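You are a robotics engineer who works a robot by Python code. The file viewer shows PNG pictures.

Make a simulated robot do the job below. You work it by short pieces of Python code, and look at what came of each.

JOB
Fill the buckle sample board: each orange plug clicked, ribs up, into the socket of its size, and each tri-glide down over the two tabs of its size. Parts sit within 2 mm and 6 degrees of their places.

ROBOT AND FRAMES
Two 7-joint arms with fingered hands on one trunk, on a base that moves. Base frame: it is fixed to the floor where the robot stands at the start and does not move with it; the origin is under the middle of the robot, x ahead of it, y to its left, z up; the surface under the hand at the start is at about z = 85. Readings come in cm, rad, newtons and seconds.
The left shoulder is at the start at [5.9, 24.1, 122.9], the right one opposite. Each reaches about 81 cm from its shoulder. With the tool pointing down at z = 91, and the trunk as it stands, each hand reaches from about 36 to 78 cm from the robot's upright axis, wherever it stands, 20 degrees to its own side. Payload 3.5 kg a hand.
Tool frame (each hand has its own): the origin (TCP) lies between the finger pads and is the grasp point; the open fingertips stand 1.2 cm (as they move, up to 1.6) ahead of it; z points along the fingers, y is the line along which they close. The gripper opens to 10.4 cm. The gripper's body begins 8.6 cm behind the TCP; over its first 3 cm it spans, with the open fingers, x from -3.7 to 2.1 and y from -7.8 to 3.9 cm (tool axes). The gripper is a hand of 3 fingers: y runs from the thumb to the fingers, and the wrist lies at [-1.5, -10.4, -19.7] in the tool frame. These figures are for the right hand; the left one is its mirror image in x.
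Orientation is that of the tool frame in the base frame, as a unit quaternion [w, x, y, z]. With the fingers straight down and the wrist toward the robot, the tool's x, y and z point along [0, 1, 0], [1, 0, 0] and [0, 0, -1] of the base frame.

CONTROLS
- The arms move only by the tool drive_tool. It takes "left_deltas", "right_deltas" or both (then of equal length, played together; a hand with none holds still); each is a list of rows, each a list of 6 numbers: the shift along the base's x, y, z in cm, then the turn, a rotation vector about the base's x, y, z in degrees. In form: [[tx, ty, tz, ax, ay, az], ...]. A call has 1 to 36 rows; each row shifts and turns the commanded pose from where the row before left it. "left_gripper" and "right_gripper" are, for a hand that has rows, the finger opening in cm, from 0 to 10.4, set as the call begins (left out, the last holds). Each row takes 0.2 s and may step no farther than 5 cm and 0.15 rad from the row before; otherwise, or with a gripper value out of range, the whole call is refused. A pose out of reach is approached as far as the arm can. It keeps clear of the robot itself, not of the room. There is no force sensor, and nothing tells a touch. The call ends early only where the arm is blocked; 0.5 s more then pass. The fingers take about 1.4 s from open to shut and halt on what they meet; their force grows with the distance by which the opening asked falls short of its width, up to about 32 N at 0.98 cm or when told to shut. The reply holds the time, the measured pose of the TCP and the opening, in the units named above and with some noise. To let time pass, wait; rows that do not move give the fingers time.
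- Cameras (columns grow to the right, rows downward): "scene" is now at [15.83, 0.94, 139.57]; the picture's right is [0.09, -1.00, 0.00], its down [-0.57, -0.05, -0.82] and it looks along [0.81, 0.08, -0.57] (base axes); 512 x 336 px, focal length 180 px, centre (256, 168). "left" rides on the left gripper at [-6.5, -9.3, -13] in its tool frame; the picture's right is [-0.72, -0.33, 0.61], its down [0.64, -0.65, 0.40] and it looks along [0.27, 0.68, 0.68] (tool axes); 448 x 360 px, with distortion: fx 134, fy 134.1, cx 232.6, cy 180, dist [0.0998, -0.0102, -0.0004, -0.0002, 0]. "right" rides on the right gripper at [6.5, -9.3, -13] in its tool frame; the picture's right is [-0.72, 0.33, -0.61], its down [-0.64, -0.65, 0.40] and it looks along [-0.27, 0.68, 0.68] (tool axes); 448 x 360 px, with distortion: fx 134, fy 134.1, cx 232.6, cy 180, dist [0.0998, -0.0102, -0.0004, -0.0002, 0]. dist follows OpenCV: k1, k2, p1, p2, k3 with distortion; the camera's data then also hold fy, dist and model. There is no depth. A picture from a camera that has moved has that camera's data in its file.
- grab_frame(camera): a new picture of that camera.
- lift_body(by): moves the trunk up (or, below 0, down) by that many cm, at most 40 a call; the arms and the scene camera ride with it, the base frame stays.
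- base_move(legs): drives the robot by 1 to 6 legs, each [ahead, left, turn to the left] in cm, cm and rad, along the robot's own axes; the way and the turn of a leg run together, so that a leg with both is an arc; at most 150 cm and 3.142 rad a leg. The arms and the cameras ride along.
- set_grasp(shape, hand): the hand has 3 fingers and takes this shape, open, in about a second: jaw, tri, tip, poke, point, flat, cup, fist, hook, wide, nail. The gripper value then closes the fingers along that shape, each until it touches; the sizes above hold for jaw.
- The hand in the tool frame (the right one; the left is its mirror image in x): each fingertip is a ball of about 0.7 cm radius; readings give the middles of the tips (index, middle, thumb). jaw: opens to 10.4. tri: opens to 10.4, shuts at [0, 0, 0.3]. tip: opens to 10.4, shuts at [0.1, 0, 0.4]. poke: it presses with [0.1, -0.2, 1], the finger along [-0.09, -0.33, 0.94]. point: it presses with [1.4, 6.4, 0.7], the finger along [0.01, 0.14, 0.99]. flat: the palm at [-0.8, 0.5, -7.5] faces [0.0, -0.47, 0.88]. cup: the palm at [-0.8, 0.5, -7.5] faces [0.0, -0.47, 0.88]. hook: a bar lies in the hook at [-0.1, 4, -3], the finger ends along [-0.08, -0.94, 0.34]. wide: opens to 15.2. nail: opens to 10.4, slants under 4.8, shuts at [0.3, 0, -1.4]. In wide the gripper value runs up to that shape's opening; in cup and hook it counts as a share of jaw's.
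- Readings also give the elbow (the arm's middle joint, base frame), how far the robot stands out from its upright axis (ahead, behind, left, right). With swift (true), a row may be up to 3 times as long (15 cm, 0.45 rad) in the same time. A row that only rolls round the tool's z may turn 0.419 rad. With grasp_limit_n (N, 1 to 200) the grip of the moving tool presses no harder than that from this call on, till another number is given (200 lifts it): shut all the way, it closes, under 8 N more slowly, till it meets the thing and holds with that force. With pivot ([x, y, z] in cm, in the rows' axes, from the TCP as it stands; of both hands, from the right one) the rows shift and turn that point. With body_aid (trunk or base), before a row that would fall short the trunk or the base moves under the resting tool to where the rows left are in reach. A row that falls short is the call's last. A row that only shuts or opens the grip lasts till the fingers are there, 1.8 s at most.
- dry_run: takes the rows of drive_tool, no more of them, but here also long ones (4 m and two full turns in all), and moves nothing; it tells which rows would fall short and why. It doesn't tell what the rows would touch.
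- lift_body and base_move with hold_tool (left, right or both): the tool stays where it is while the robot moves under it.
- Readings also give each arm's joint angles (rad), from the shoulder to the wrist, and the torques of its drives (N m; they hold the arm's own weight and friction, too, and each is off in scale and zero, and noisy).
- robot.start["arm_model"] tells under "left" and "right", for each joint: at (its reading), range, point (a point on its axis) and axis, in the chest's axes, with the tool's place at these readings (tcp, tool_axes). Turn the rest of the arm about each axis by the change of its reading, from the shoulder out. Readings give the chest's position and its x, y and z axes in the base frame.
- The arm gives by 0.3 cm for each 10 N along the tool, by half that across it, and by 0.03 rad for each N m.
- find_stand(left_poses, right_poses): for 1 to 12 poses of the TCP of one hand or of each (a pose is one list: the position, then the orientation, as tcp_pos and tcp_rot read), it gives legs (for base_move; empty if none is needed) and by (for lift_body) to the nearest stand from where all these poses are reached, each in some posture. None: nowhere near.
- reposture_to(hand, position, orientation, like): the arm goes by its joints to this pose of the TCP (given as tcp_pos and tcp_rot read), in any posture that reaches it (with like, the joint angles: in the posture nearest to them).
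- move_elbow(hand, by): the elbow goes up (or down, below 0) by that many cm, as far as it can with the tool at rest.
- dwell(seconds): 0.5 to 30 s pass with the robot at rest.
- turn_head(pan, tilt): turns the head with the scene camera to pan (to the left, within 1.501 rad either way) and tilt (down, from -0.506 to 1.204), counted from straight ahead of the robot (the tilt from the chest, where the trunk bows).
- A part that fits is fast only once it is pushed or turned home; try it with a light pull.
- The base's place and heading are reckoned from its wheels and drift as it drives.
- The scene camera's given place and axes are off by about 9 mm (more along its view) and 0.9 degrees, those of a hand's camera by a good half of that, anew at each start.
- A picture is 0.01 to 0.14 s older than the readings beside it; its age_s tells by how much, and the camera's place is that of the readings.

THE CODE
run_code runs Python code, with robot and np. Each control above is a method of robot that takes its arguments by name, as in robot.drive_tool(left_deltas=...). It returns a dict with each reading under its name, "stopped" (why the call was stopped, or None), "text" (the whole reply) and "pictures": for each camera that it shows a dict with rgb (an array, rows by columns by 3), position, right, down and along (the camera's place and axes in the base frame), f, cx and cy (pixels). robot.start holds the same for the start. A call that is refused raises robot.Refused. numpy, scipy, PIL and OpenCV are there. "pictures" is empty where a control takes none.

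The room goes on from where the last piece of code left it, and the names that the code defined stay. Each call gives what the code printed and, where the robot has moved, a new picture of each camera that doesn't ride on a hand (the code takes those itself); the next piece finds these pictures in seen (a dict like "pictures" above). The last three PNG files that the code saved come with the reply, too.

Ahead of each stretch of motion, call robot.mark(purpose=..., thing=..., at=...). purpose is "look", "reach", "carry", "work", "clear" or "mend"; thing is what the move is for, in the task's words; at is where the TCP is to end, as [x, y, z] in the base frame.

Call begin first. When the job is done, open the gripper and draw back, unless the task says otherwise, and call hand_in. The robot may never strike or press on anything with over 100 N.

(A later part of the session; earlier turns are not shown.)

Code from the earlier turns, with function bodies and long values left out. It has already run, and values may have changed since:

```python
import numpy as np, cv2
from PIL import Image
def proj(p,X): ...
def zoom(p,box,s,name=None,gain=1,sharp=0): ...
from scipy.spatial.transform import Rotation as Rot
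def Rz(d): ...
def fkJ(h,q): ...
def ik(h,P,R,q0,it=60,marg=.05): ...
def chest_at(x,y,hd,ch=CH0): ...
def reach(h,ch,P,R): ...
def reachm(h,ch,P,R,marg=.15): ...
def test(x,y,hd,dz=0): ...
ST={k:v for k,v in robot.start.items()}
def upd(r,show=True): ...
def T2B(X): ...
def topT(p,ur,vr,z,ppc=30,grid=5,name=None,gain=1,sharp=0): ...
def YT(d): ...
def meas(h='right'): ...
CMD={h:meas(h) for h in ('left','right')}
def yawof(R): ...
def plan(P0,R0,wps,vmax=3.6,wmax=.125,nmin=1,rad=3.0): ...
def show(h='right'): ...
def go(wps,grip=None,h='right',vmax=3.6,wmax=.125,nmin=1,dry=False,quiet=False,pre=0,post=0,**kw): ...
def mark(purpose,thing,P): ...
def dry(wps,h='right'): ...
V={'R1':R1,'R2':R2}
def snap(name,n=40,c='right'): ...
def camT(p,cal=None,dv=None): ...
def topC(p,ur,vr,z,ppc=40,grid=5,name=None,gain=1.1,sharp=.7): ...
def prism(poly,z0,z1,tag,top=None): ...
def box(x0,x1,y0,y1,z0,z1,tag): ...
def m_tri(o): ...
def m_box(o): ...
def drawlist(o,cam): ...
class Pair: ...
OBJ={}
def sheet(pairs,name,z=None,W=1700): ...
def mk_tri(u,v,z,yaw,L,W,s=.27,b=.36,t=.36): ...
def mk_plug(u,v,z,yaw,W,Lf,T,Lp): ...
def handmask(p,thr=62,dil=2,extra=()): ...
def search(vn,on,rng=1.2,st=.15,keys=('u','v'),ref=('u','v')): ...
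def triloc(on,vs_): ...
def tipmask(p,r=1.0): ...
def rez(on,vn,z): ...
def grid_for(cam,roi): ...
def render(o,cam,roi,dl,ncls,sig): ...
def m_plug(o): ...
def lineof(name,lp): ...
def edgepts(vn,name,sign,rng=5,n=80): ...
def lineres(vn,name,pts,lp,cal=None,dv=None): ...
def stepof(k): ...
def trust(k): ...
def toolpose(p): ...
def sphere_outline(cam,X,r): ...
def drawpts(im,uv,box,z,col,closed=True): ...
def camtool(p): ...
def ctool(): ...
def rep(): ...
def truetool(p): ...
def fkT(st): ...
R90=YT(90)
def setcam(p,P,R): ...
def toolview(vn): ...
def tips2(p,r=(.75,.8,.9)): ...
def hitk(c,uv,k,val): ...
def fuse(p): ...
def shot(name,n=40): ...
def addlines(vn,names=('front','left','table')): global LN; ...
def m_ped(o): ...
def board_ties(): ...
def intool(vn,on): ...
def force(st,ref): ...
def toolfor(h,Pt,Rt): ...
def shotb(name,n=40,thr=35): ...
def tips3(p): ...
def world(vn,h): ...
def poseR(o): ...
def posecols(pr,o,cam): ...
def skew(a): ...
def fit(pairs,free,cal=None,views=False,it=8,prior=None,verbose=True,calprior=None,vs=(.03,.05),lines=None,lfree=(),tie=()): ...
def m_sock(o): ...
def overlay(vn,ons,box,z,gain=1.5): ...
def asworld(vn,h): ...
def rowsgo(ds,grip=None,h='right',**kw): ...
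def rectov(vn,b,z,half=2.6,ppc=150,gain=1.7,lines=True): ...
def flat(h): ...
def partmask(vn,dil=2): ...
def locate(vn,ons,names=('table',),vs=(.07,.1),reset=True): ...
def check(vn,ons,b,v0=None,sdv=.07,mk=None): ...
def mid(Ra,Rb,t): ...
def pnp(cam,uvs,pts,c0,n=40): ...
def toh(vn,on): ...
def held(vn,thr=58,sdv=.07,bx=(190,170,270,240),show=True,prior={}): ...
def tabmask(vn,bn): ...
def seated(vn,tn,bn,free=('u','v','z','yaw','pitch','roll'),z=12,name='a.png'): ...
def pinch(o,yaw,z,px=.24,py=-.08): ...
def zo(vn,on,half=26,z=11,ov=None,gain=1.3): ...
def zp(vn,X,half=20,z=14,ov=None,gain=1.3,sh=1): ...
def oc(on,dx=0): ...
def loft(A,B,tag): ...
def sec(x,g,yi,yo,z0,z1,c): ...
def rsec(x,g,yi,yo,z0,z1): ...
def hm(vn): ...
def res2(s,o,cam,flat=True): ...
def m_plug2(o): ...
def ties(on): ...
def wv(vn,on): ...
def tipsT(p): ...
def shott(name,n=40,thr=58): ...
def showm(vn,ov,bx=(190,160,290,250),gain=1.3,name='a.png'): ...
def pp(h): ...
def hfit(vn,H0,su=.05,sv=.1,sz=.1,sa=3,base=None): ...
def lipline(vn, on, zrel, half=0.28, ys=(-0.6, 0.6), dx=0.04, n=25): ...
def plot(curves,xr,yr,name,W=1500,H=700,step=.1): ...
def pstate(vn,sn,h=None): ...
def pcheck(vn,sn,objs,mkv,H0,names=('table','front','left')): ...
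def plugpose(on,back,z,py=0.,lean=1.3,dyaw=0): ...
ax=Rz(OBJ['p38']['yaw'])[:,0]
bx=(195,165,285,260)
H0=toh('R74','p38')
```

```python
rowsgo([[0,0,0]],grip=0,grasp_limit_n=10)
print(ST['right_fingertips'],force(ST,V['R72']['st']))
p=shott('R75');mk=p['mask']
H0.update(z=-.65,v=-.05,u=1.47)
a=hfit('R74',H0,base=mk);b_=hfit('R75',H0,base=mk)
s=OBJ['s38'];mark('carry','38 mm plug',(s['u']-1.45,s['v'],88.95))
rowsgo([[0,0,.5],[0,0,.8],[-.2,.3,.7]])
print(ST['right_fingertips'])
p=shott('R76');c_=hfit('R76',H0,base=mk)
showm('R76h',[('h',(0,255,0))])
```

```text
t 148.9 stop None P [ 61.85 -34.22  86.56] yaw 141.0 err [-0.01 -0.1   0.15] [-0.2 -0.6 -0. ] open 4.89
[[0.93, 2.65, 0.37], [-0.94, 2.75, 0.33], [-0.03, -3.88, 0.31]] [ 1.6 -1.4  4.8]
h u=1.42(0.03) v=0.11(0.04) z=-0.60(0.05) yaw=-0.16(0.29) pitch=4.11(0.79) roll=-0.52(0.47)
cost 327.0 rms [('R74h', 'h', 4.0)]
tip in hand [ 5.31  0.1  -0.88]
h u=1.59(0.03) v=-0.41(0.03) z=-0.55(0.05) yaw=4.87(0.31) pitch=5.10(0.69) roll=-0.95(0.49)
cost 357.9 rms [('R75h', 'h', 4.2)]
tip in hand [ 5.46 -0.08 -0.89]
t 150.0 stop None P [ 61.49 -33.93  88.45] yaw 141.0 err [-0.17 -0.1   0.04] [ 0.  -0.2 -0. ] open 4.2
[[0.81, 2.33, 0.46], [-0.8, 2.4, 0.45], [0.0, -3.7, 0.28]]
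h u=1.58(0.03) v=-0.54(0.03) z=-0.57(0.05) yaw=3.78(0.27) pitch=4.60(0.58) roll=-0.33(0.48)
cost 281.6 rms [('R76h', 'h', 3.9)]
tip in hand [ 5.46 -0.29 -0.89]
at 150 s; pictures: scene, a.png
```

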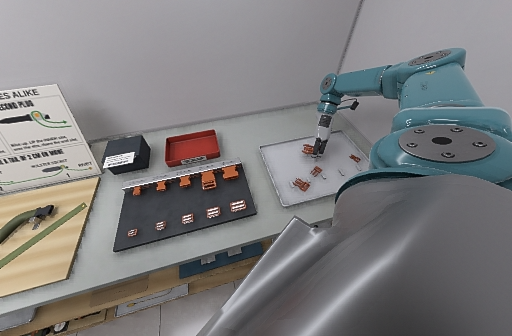

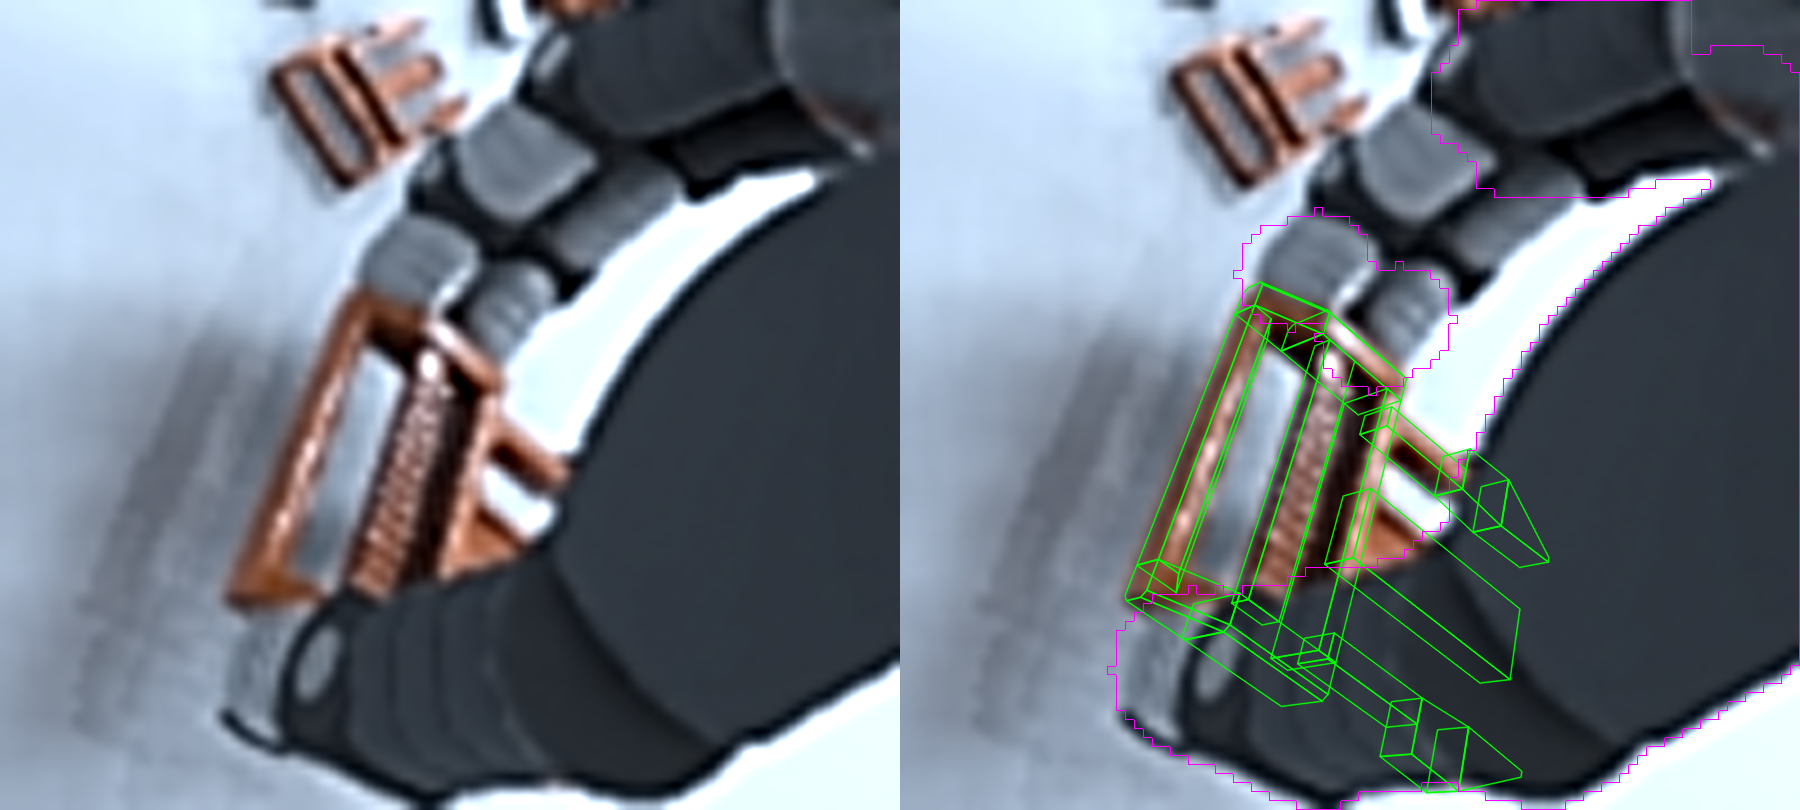

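```python
def preins(hh,sn,gap,dz=0):
    s=OBJ[sn];Rs=Rz(s['yaw'])
    Pt,Rt=toolfor(hh,np.array([s['u'],s['v'],s['z']+dz])-Rs[:,0]*(hh['Lp']+gap),Rs);print(np.round(Pt,2),np.round(Rot.from_matrix(Rt@R90.T).as_euler('ZYX',degrees=True),1));return Pt,Rt
hh=dict(c_,pitch=3.3,roll=-.7,z=-.6)
Pt,Rt=preins(hh,'s38',1.0)
R0=CMD['right'][1]
wp=[((59.5,-29,90.3),mid(R0,Rt,.12)),((53,-12,90.6),mid(R0,Rt,.8)),((51.7,-2,89.8),Rt),(Pt,Rt)]
go(wp,vmax=3.6,post=1)
print(ST['right_fingertips'])
H0=dict(c_)
pcheck('R77','s38',['b38','b32','b25'],'R76',H0);
Image.fromarray(np.clip(V['R77']['rgb']*1.3,0,255).astype(np.uint8)).resize((1344,1080),Image.BICUBIC).save('b.png')
```

```text
[51.85  0.35 88.84] [-4.1 -3.2  0.9]
t 152.9 stop None P [51.84  0.2  88.87] yaw 86.0 err [-0.01 -0.15  0.03] [0.2 0.2 0.1] open 4.08
[[0.94, 2.38, 0.36], [-0.9, 2.36, 0.37], [0.0, -3.7, 0.28]]
lines [0.15, 0.09, 0.12]
R77 [ 0.02  0.02 -0.04 -0.06 -0.07  0.02]; cost 34.9 rms [('R77', 'b38', 5.5), ('R77', 'b32', 4.0), ('R77', 'b25', 3.0)]
tool [5.185e+01 5.000e-02 8.892e+01] minus cmd [ 0.   -0.3   0.08]
h u=1.60(0.03) v=-0.50(0.03) z=-0.57(0.05) yaw=4.65(0.33) pitch=4.21(0.87) roll=0.25(0.57)
cost 235.8 rms [('R77h', 'h', 3.5)]
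tip in hand [ 5.48 -0.18 -0.86]
shoulder [-4.88 -0.25  0.1 ] tip [-0.98 -0.19  0.03] ypr [0.9 1.1 1.1]
at 153 s; pictures: scene, a.png, b.png
```

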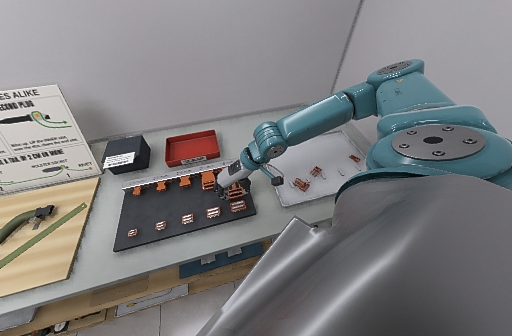

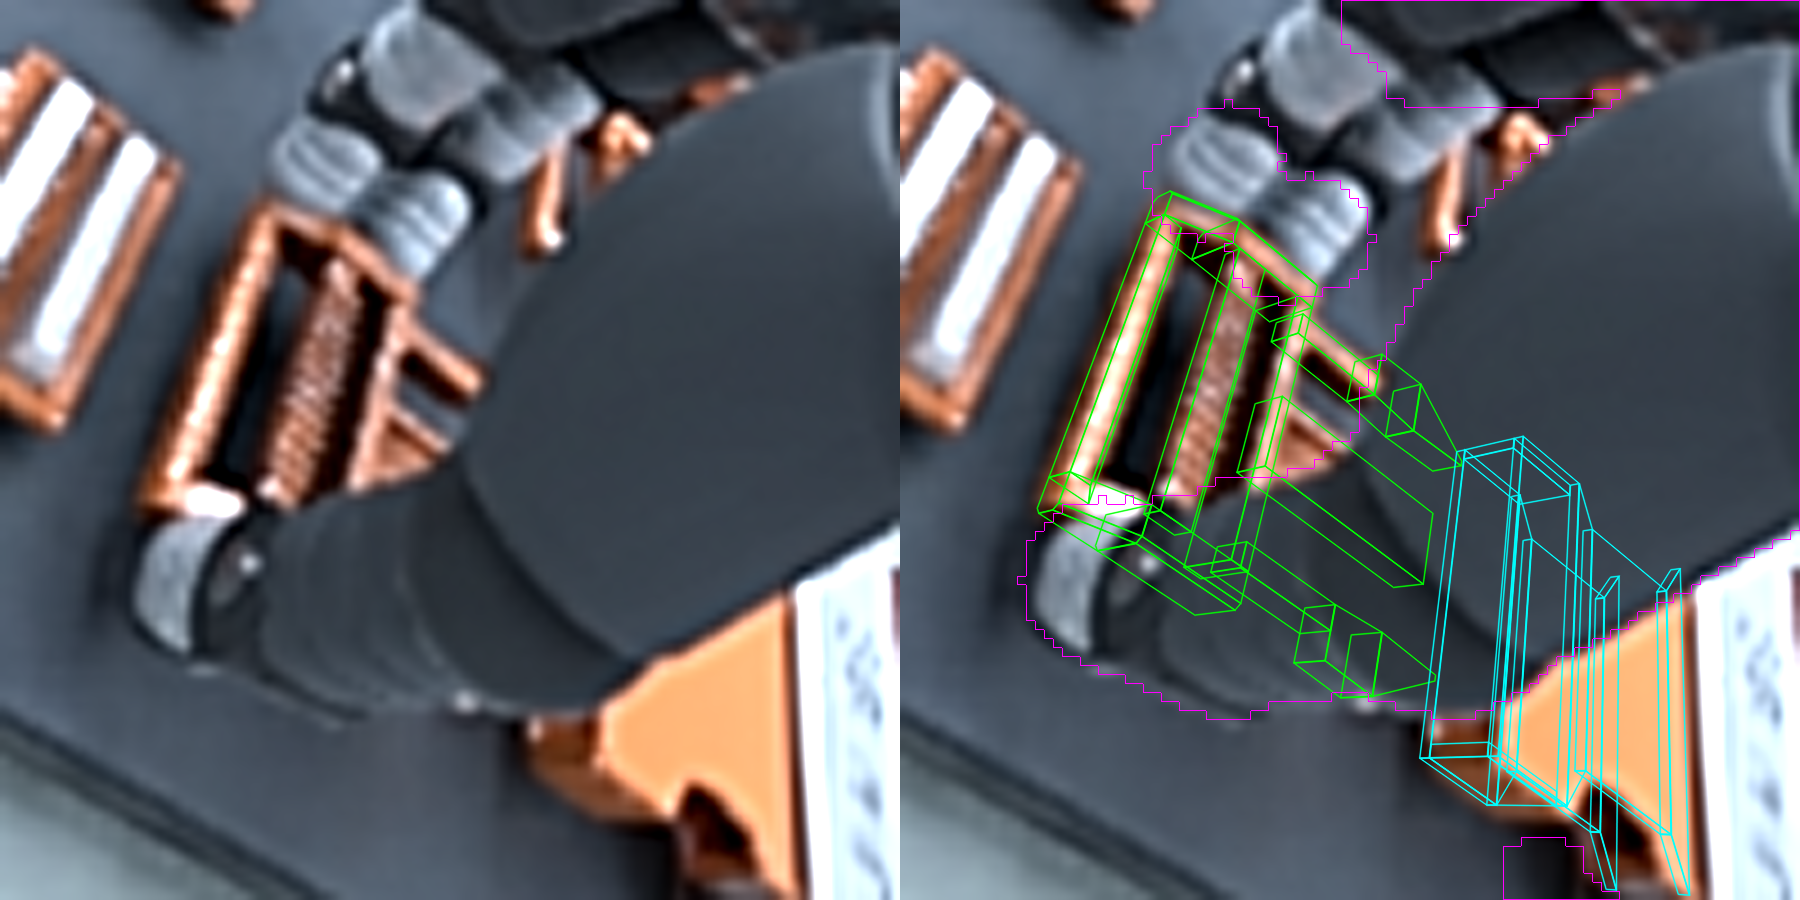

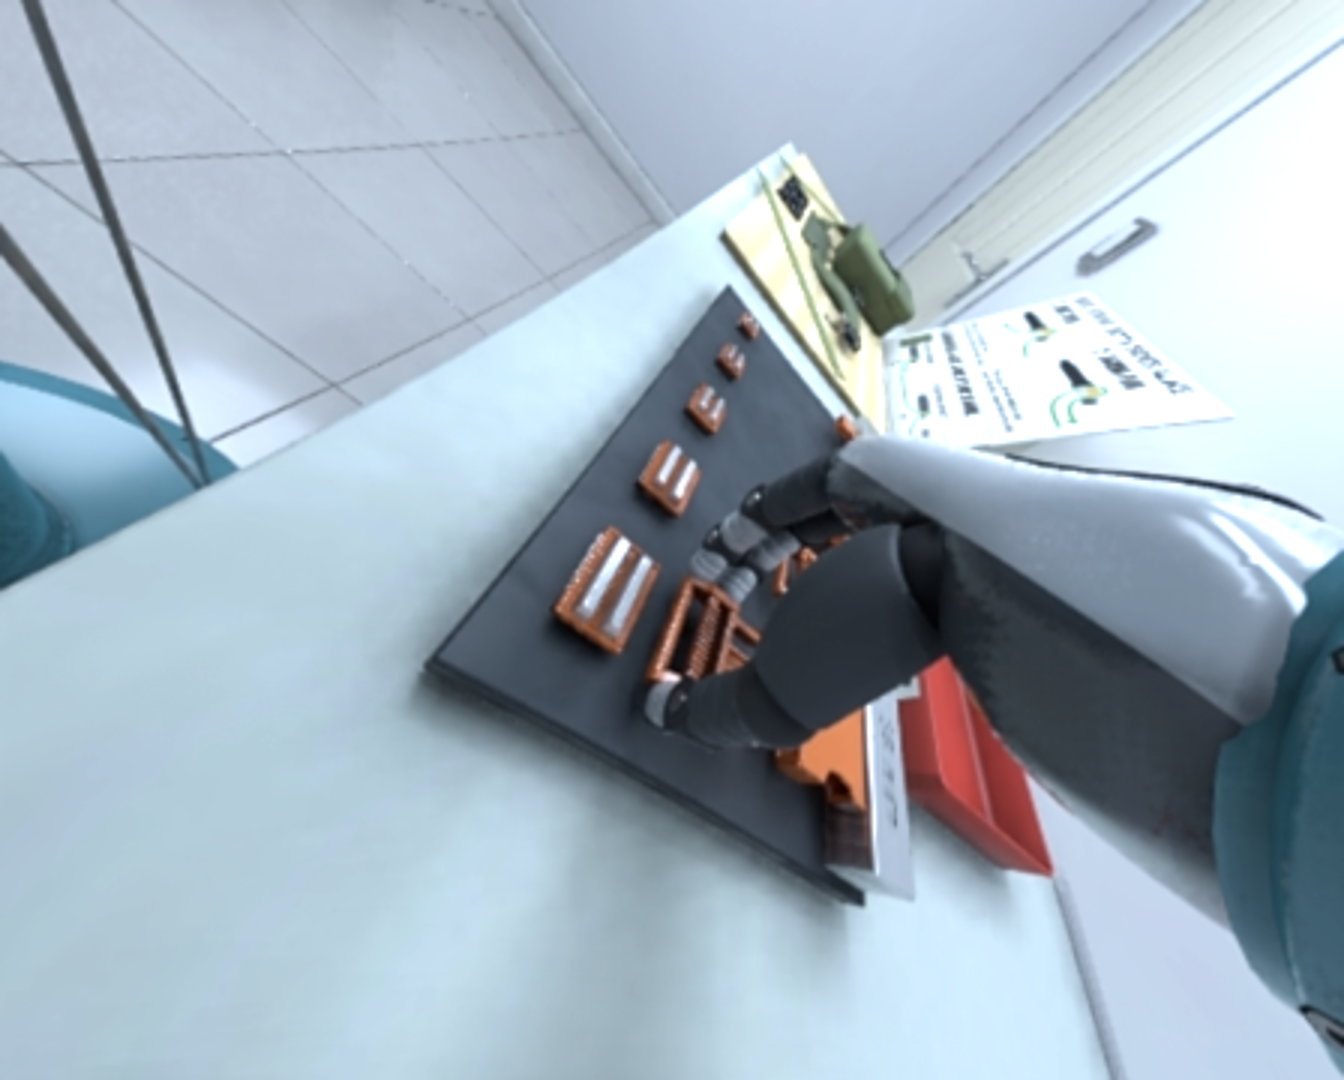

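```python
mark('work','38 mm plug',(56.75,.45,88.85))
rowsgo([[.35,.13,-.04,0,0,-.4],[.55,.03,0],[.55,0,0],[.45,0,0]])
print(ST['right_fingertips'],force(ST,V['R77']['st']))
pcheck('R78','s38',['b38','b32','b25','s38'],'R76',H0);
```

```text
t 153.9 stop None P [53.66  0.45 88.82] yaw 85.6 err [-0.09 -0.06  0.02] [ 0.1 -0.2  0. ] open 4.08
[[0.94, 2.38, 0.36], [-0.9, 2.36, 0.37], [0.0, -3.7, 0.28]] [-3.1  0.7 -1.4]
lines [0.15, 0.05, 0.1]
R78 [-0.08 -0.02 -0.05 -0.07 -0.05  0.03]; cost 52.5 rms [('R78', 'b38', 5.5), ('R78', 'b32', 3.9), ('R78', 'b25', 2.4), ('R78', 's38', 4.7)]
tool [53.58  0.37 88.83] minus cmd [-0.17 -0.14  0.02]
h u=1.54(0.03) v=-0.53(0.03) z=-0.57(0.04) yaw=3.88(0.28) pitch=4.14(0.78) roll=-0.04(0.50)
cost 253.3 rms [('R78h', 'h', 3.6)]
tip in hand [ 5.42 -0.27 -0.85]
shoulder [-3.21  0.04  0.02] tip [ 0.69  0.02 -0.03] ypr [-0.3  0.7  0.8]
at 154 s; pictures: scene, a.png
```

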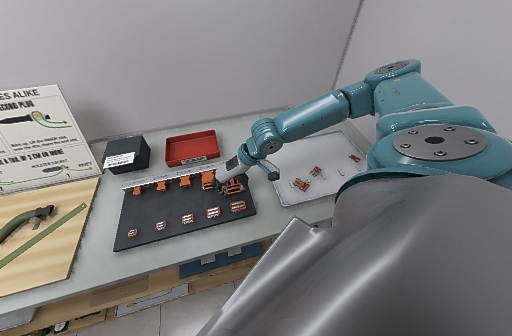

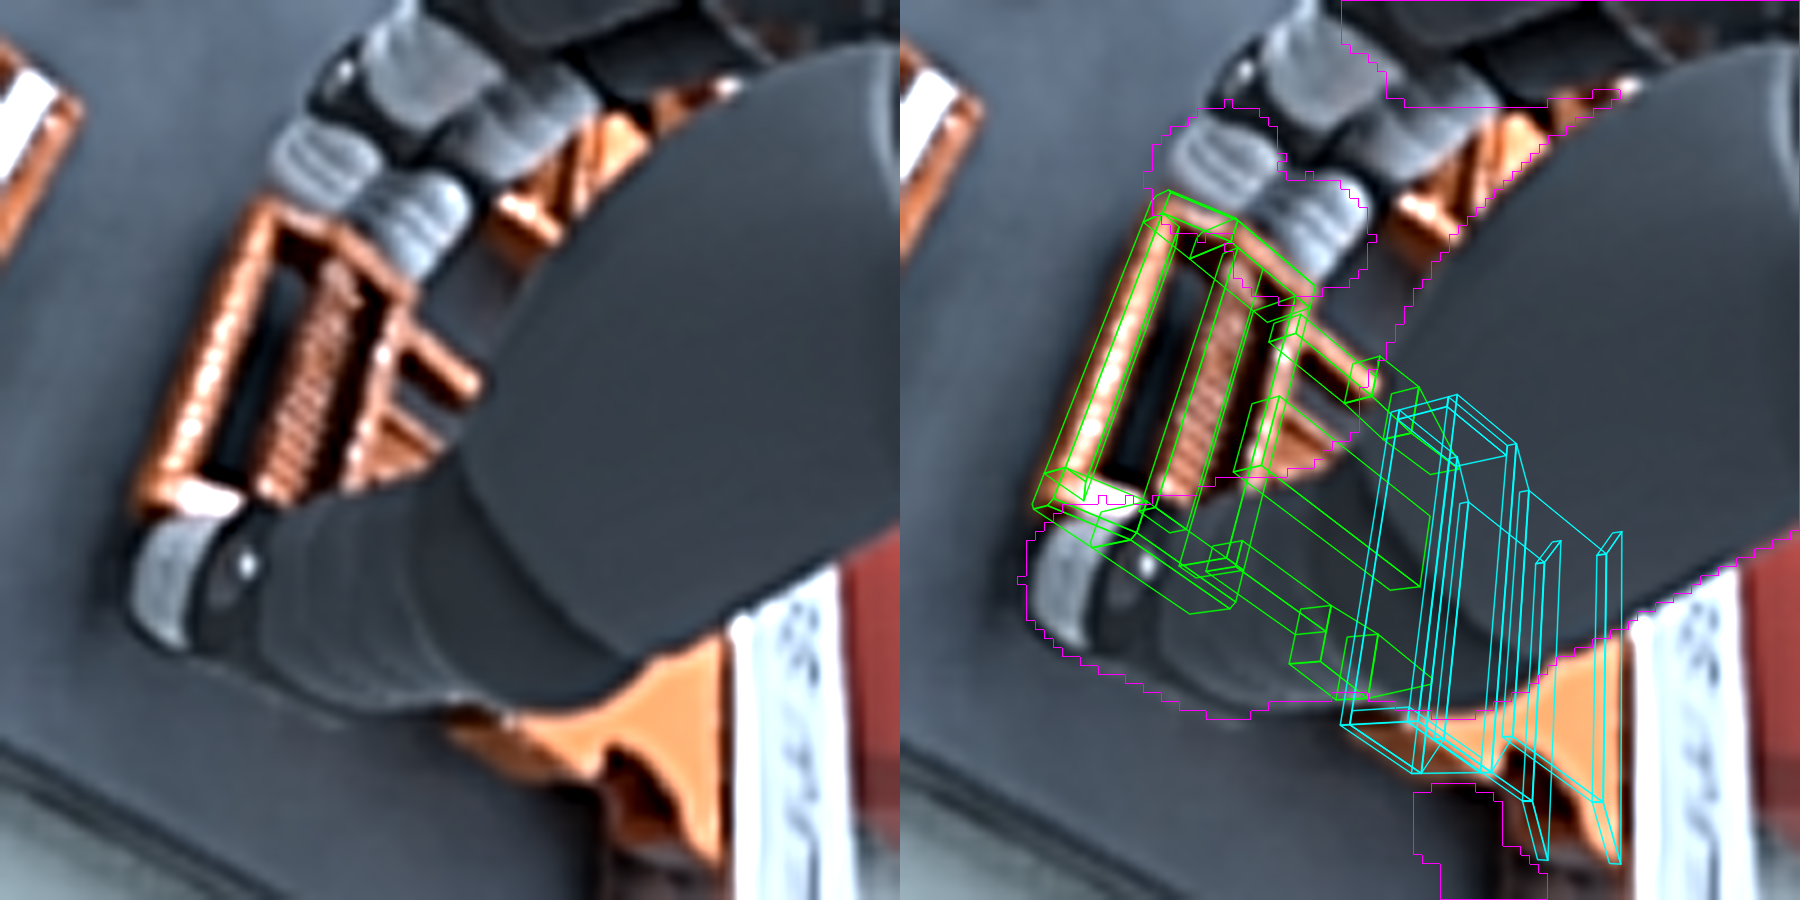

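```python
rowsgo([[.5,0,0],[.8,0,0],[.8,-.02,.02],[.7,0,.02],[.55,0,0],[.35,0,0]],grasp_limit_n=16)
print(ST['right_fingertips'],force(ST,V['R78']['st']))
def sockmask(vn,sn):
    o=OBJ[sn];cam=camT(V[vn]);m=np.zeros((360*4,448*4),np.uint8)
    c=np.array([[x,y*o['W']/2,z] for x in(-.05,o['x3']) for y in(-1.05,1.05) for z in(0,o['T']/2+.05)])@poseR(o).T+[o['u'],o['v'],o['z']]
    cv2.fillConvexPoly(m,cv2.convexHull(np.round((proj(cam,c)+.5)*4-.5).astype(np.int32)),255)
    return cv2.dilate((cv2.resize(m,(448,360),interpolation=cv2.INTER_AREA)>20).astype(np.uint8),np.ones((3,3),np.uint8))>0
def pcheck(vn,sn,objs,mkv,H0,names=('table','front','left'),su=.12,sa=2):
    p=shott(vn,thr=35);p['mask']=p['mask']|V[mkv]['mask'];toolview(vn)
    locate(vn,objs,names=names,vs=(.1,.1))
    hfit(vn,H0,su=su,sa=sa,base=sockmask(vn,sn));r=pstate(vn,sn)
    showm(vn,[(asworld(vn,OBJ['h']),(0,255,0)),(sn,(0,255,255))],gain=1.7,bx=(200,170,300,270));return r
pcheck('R79','s38',['b38','b32','b25'],'R76',H0);
```

```text
t 155.4 stop None P [56.76  0.32 88.86] yaw 85.7 err [-0.69 -0.17  0.02] [0.  0.2 0.1] open 4.09
[[0.87, 2.29, 0.44], [-0.88, 2.38, 0.38], [0.0, -3.7, 0.28]] [-7.3 -3.8  1.9]
lines [0.06, 0.04, 0.11]
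R79 [-0.    0.   -0.08 -0.08 -0.    0.02]; cost 25.4 rms [('R79', 'b38', 7.3), ('R79', 'b32', 4.6), ('R79', 'b25', 2.9)]
tool [56.73  0.24 88.88] minus cmd [-0.72 -0.25  0.04]
h u=1.49(0.03) v=-0.46(0.05) z=-0.45(0.07) yaw=4.78(0.58) pitch=2.31(1.26) roll=1.84(1.03)
cost 143.6 rms [('R79h', 'h', 3.2)]
tip in hand [ 5.38 -0.14 -0.6 ]
shoulder [-0.11 -0.01  0.18] tip [3.79 0.02 0.23] ypr [ 0.6 -0.8  2.5]
at 155 s; pictures: scene, a.png
```

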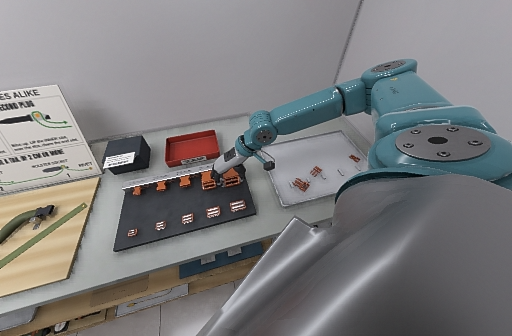

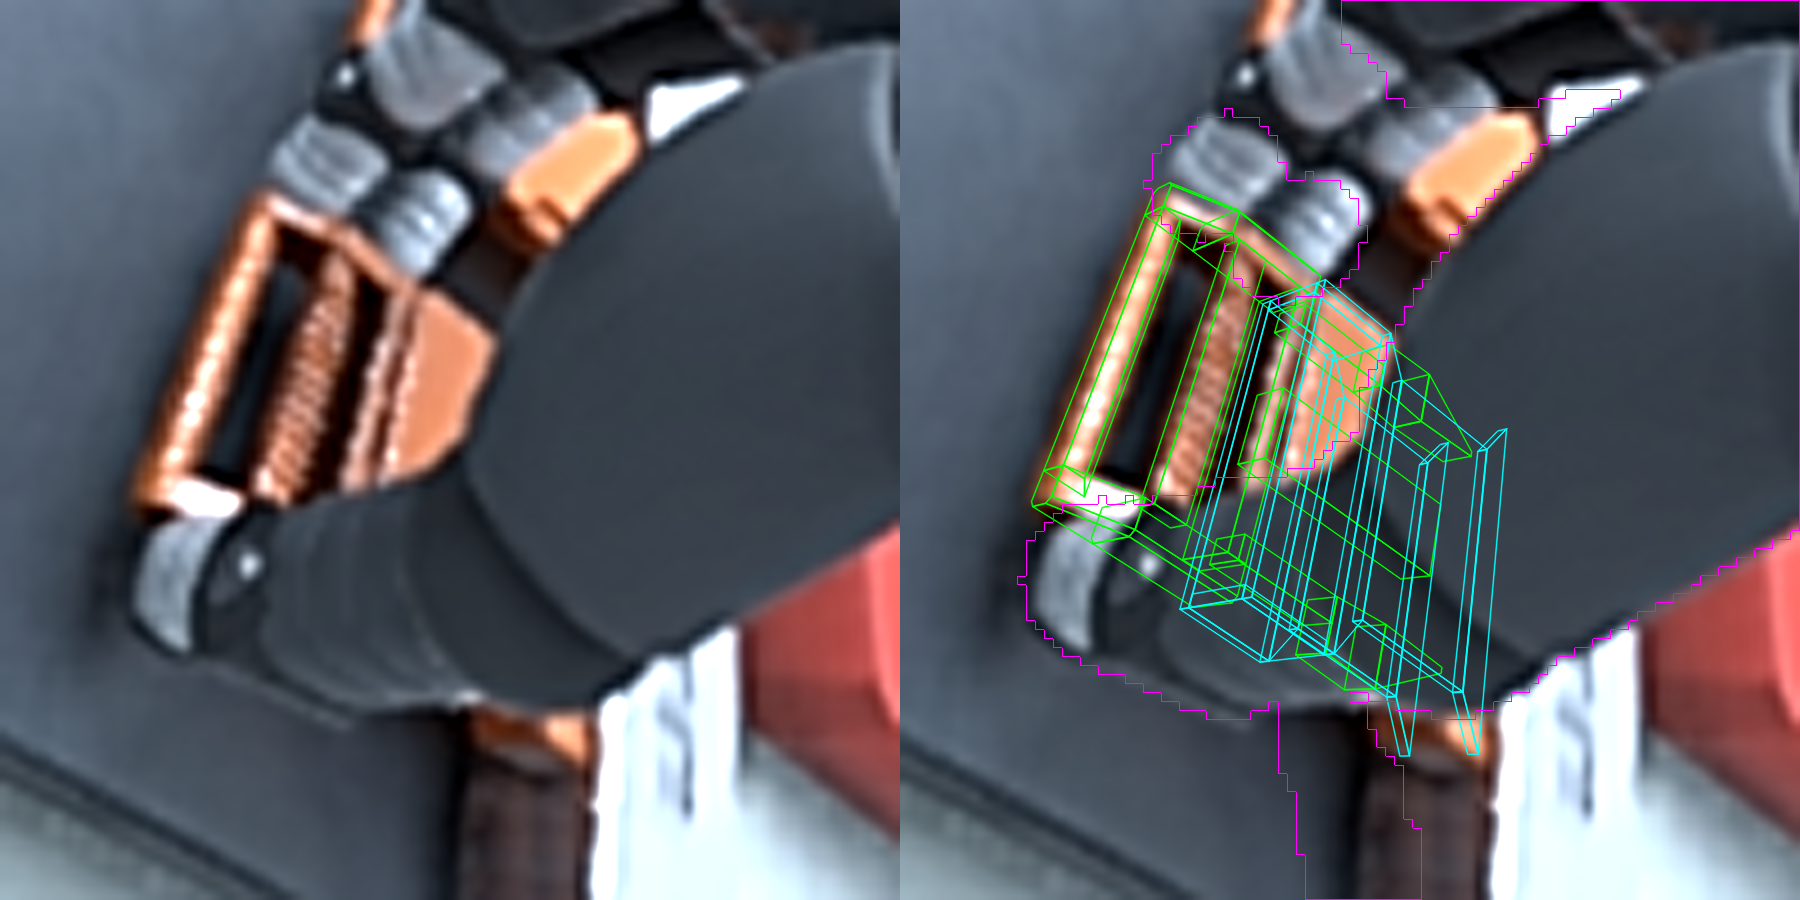

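```python
rowsgo([[-.5,0,0],[-.5,0,0],[-.35,0,0]])
print(ST['right_fingertips'],force(ST,V['R77']['st']))
pcheck('R80','s38',['b38','b32','b25'],'R76',H0);
bx=(212,185,272,255)
Image.fromarray(np.hstack([zoom(V[k],bx,14,None,1.7,1) for k in('R79','R80')])).save('a.png')
```

```text
t 156.3 stop None P [56.45  0.37 88.83] yaw 85.3 err [ 0.35 -0.12 -0.01] [ 0.1 -0.5 -0.2] open 4.11
[[0.87, 2.29, 0.44], [-0.96, 2.44, 0.41], [-0.33, -3.55, 0.33]] [ 5.5 -0.7 -1.8]
lines [0.08, 0.04, 0.1]
R80 [-0.01 -0.02 -0.1  -0.07 -0.05  0.03]; cost 25.6 rms [('R80', 'b38', 7.2), ('R80', 'b32', 4.4), ('R80', 'b25', 3.1)]
tool [56.39  0.24 88.86] minus cmd [ 0.29 -0.24  0.02]
h u=1.82(0.04) v=-0.50(0.06) z=-0.45(0.07) yaw=5.01(0.66) pitch=1.61(1.30) roll=0.64(1.10)
cost 105.3 rms [('R80h', 'h', 2.9)]
tip in hand [ 5.71 -0.16 -0.56]
shoulder [-0.13 -0.07  0.19] tip [ 3.77 -0.04  0.34] ypr [ 0.5 -2.1  1.4]
at 156 s; pictures: scene, a.png
```

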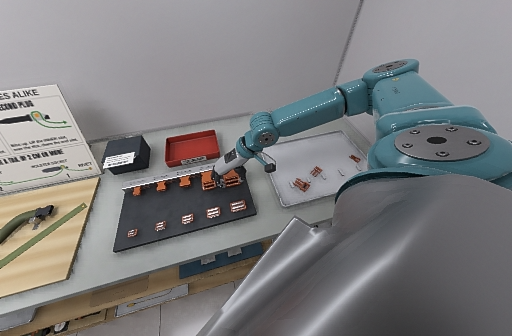

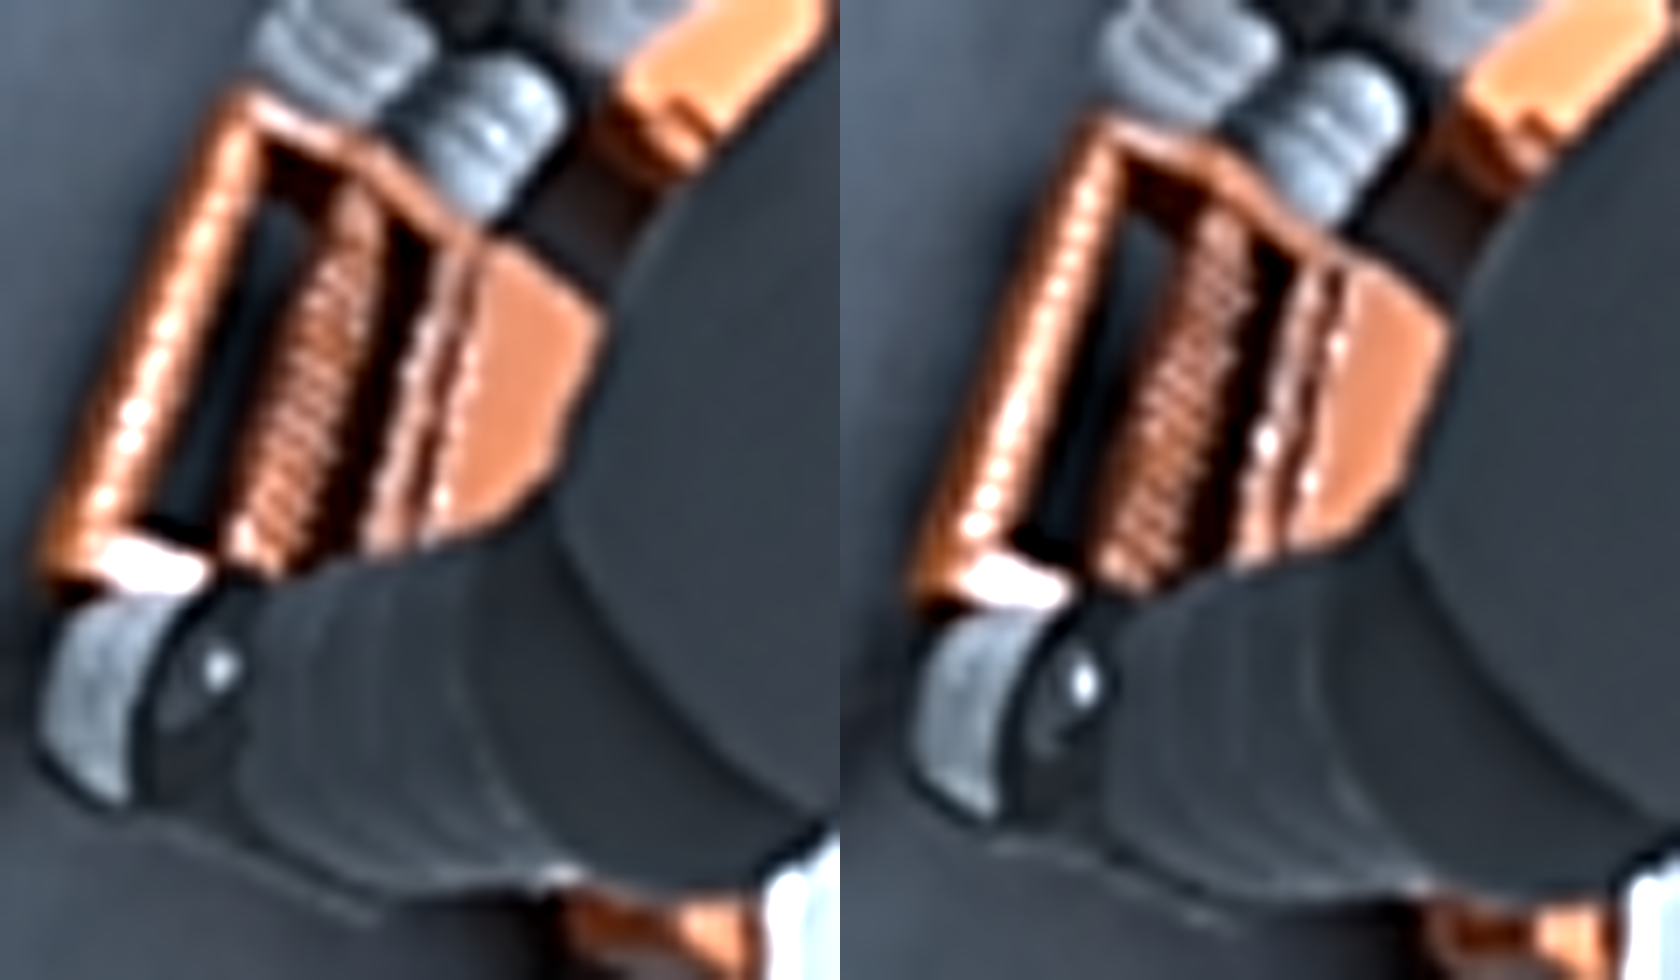

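```python
print({k:{a:round(v,2) for a,v in OBJ[k].items() if not isinstance(v,str)} for k in('r15','r32','r20','r25')})
im=topC(V['R59'],(45,58),(-34,-16),86.15,70,grid=1,gain=1.2)
Image.fromarray(np.array(im)).save('a.png')
```

```text
{'r15': {'u': 51.55, 'v': -25.99, 'z': 86.15, 'yaw': -0.28, 'W': 1.65, 'L': 0.8, 'h': 0.85, 'orange': 0}, 'r32': {'u': 51.64, 'v': -19.53, 'z': 86.15, 'yaw': -0.28, 'W': 2.6, 'L': 0.8, 'h': 0.85, 'orange': 0}, 'r20': {'u': 51.51, 'v': -31.84, 'z': 86.15, 'yaw': -0.28, 'W': 1.95, 'L': 0.8, 'h': 0.85, 'orange': 0}, 'r25': {'u': 51.02, 'v': -45.26, 'z': 86.15, 'yaw': 5.9, 'W': 2.26, 'L': 0.84, 'h': 0.85, 'orange': 0}}
at 156 s; pictures: a.png
```

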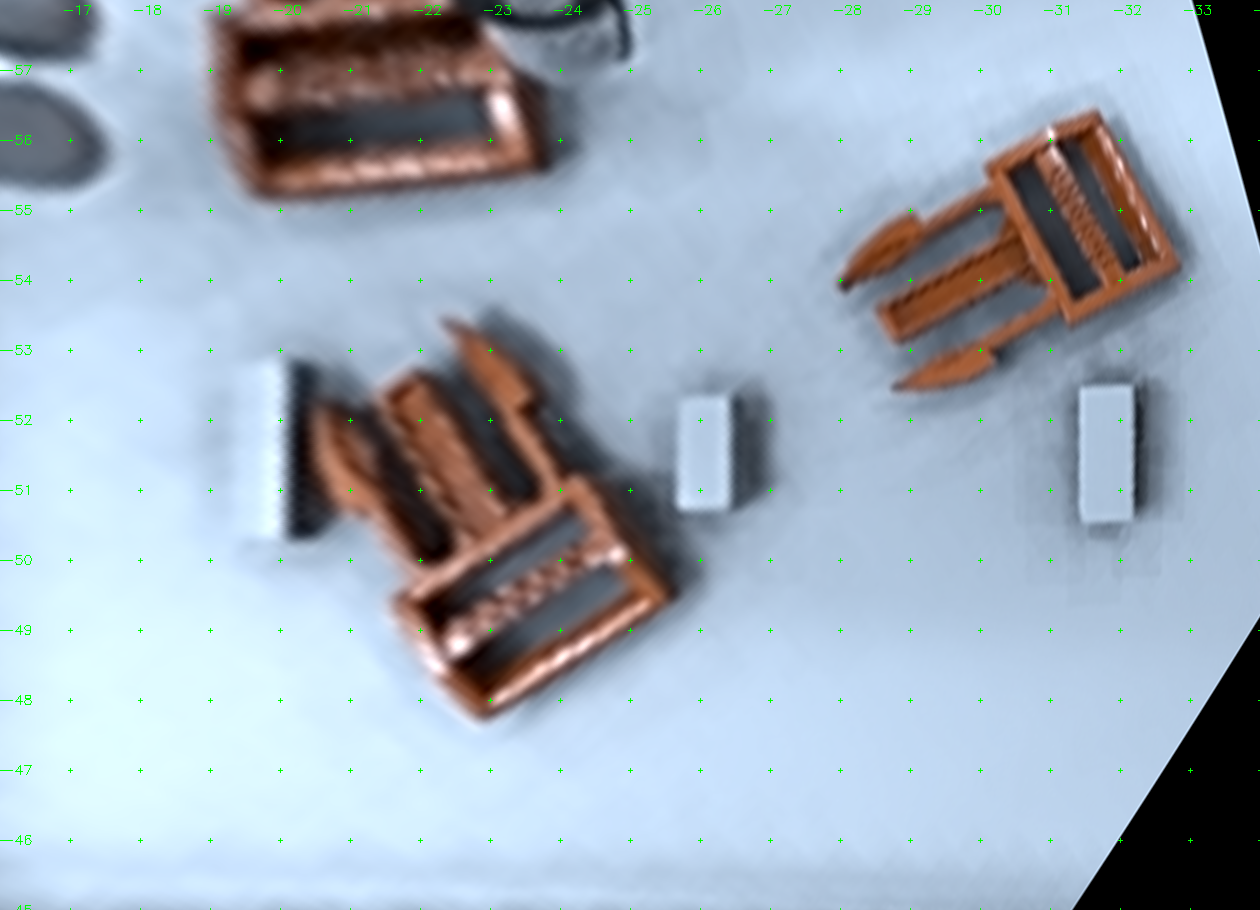

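```python
ims=[np.array(topC(V[vn],(42,52),(-30,-16),z,60,grid=1,gain=1.2)) for vn,z in(('R59',85.5),('R59',86.7))]
Image.fromarray(np.hstack(ims)).save('a.png')
```

```text
at 156 s; pictures: a.png
```

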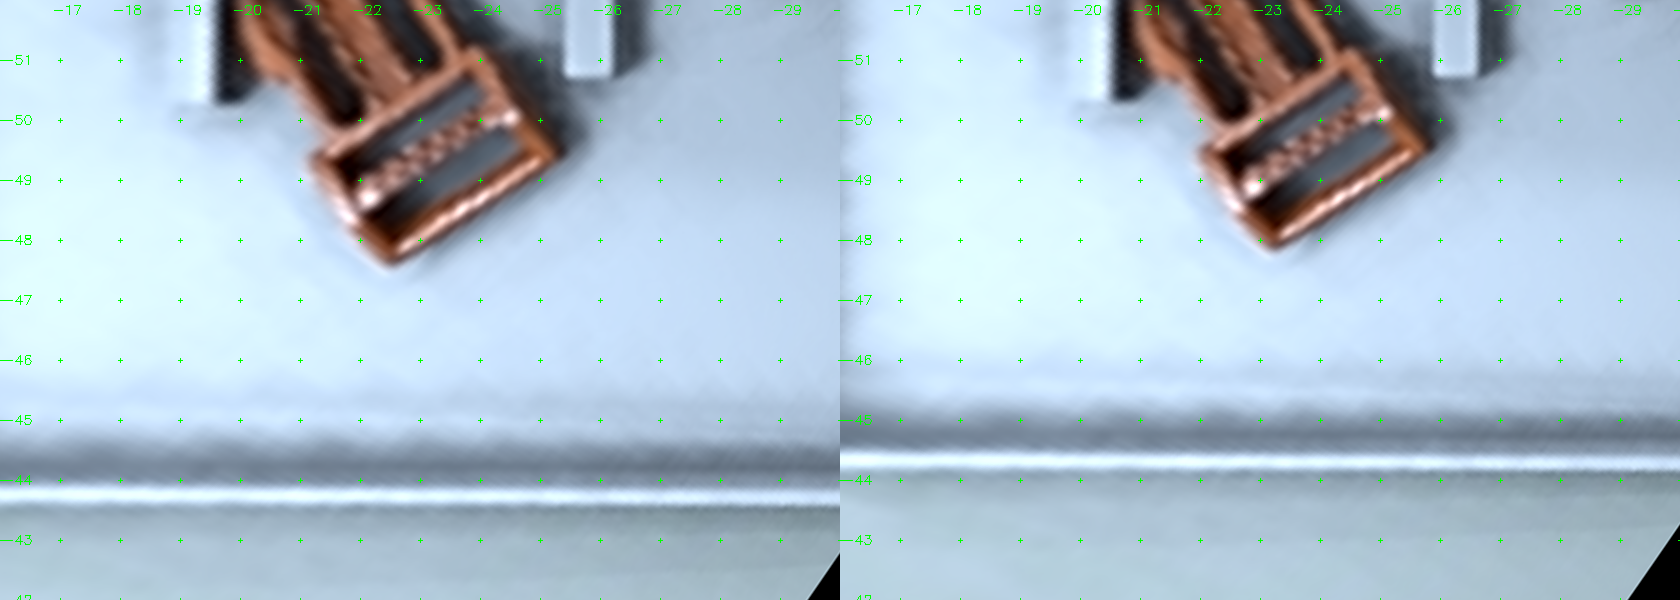

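```python
mark('clear','38 mm plug',(55.5,-1.5,91.3))
rowsgo([[.1,-.2,0],[.1,-.2,0],[0,0,0]],grip=6.0,grasp_limit_n=200)
print(ST['right_fingertips'])
P0,R0=CMD['right']
go([(P0+[-.1,0,1.4],R0),(P0+[-.8,-1.5,2.6],R0)],vmax=1.8)
p=shott('R81',thr=35)
P,R=plugpose('p25',.6,87.9);print(P)
mark('reach','25 mm plug',(P[0],P[1],87.25))
wp=[((53,-10,91.3),YT(101)),((50.2,-21.5,89.6),YT(120)),(P,R)]
go(wp,grip=.3,vmax=3.6,post=1)
print(ST['right_fingertips'])
p=shott('R82');locate('R82',['p25','p20'])
print(pp(toh('R82','p25')))
showm('R82',[('p25',(0,255,0))])
Image.fromarray(np.array(zoom(V['R81'],(190,165,310,285),8,None,1.7,1))).save('b.png')
```

```text
t 157.4 stop None P [ 5.627e+01 -5.000e-02  8.883e+01] yaw 85.4 err [-0.03 -0.13 -0.01] [ 0.1 -0.4 -0.1] open 6.27
[[0.83, 3.74, 0.38], [-0.9, 3.81, 0.4], [-0.27, -4.18, 0.24]]
t 158.7 stop None P [55.42 -1.48 91.44] yaw 85.6 err [-0.08 -0.07 -0.  ] [ 0.1 -0.2  0. ] open 6.06
[ 49.83671306 -23.27682092  87.9       ]
t 160.9 stop None P [ 49.77 -23.41  87.67] yaw 122.7 err [-0.06 -0.14 -0.23] [-0.1 -0.  -0.2] open 0.67
[[0.92, 0.88, 0.47], [-0.88, 0.9, 0.41], [-0.01, -1.36, 0.31]]
lines [0.11]
R82 [-0.02 -0.05  0.09  0.02  0.02  0.07]; cost 221.2 rms [('R82', 'p25', 3.9), ('R82', 'p20', 4.6)]
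tool [ 49.77 -23.32  87.71] minus cmd [-0.07 -0.04 -0.19]
{'u': 0.68, 'v': -0.04, 'z': -1.85, 'yaw': 0.24, 'pitch': 2.33, 'roll': -1.26}
at 161 s; pictures: scene, a.png, b.png
```

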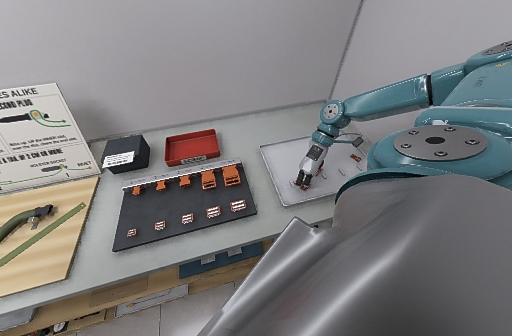

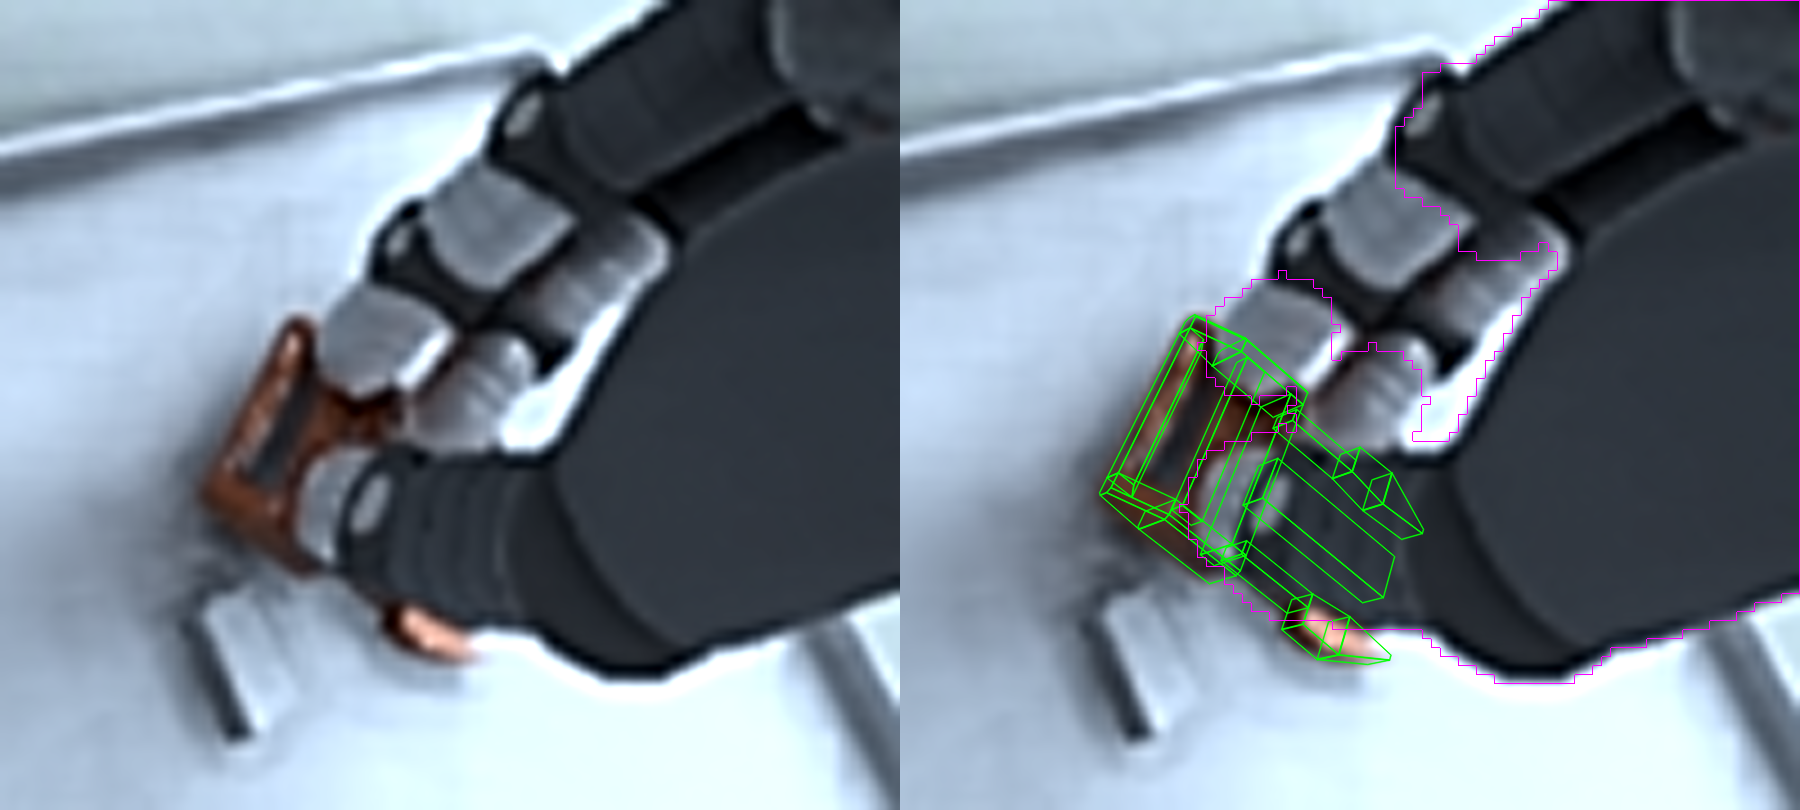

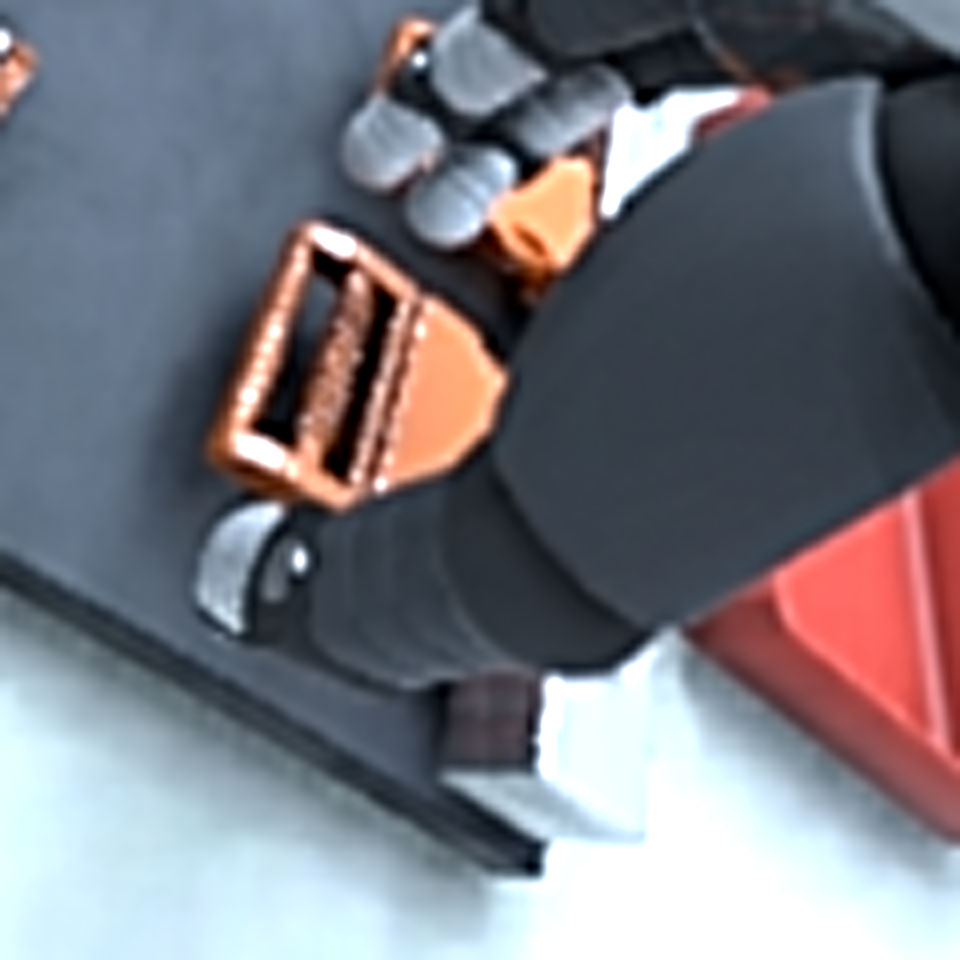

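```python
mark('work','25 mm plug',(48.3,-23.75,87.2))
rowsgo([[.05,.05,-.45],[0,0,-.33]])
print(ST['right_fingertips'],force(ST,V['R82']['st']))
```

```text
t 161.8 stop None P [ 49.91 -23.31  87.39] yaw 122.6 err [ 0.03 -0.09  0.27] [-0.3 -0.3 -0.3] open 0.36
[[0.78, 0.79, 0.34], [-0.87, 0.81, 0.33], [0.04, -0.84, 0.32]] [ 0.2 -1.7  9.2]
at 162 s; pictures: scene
```

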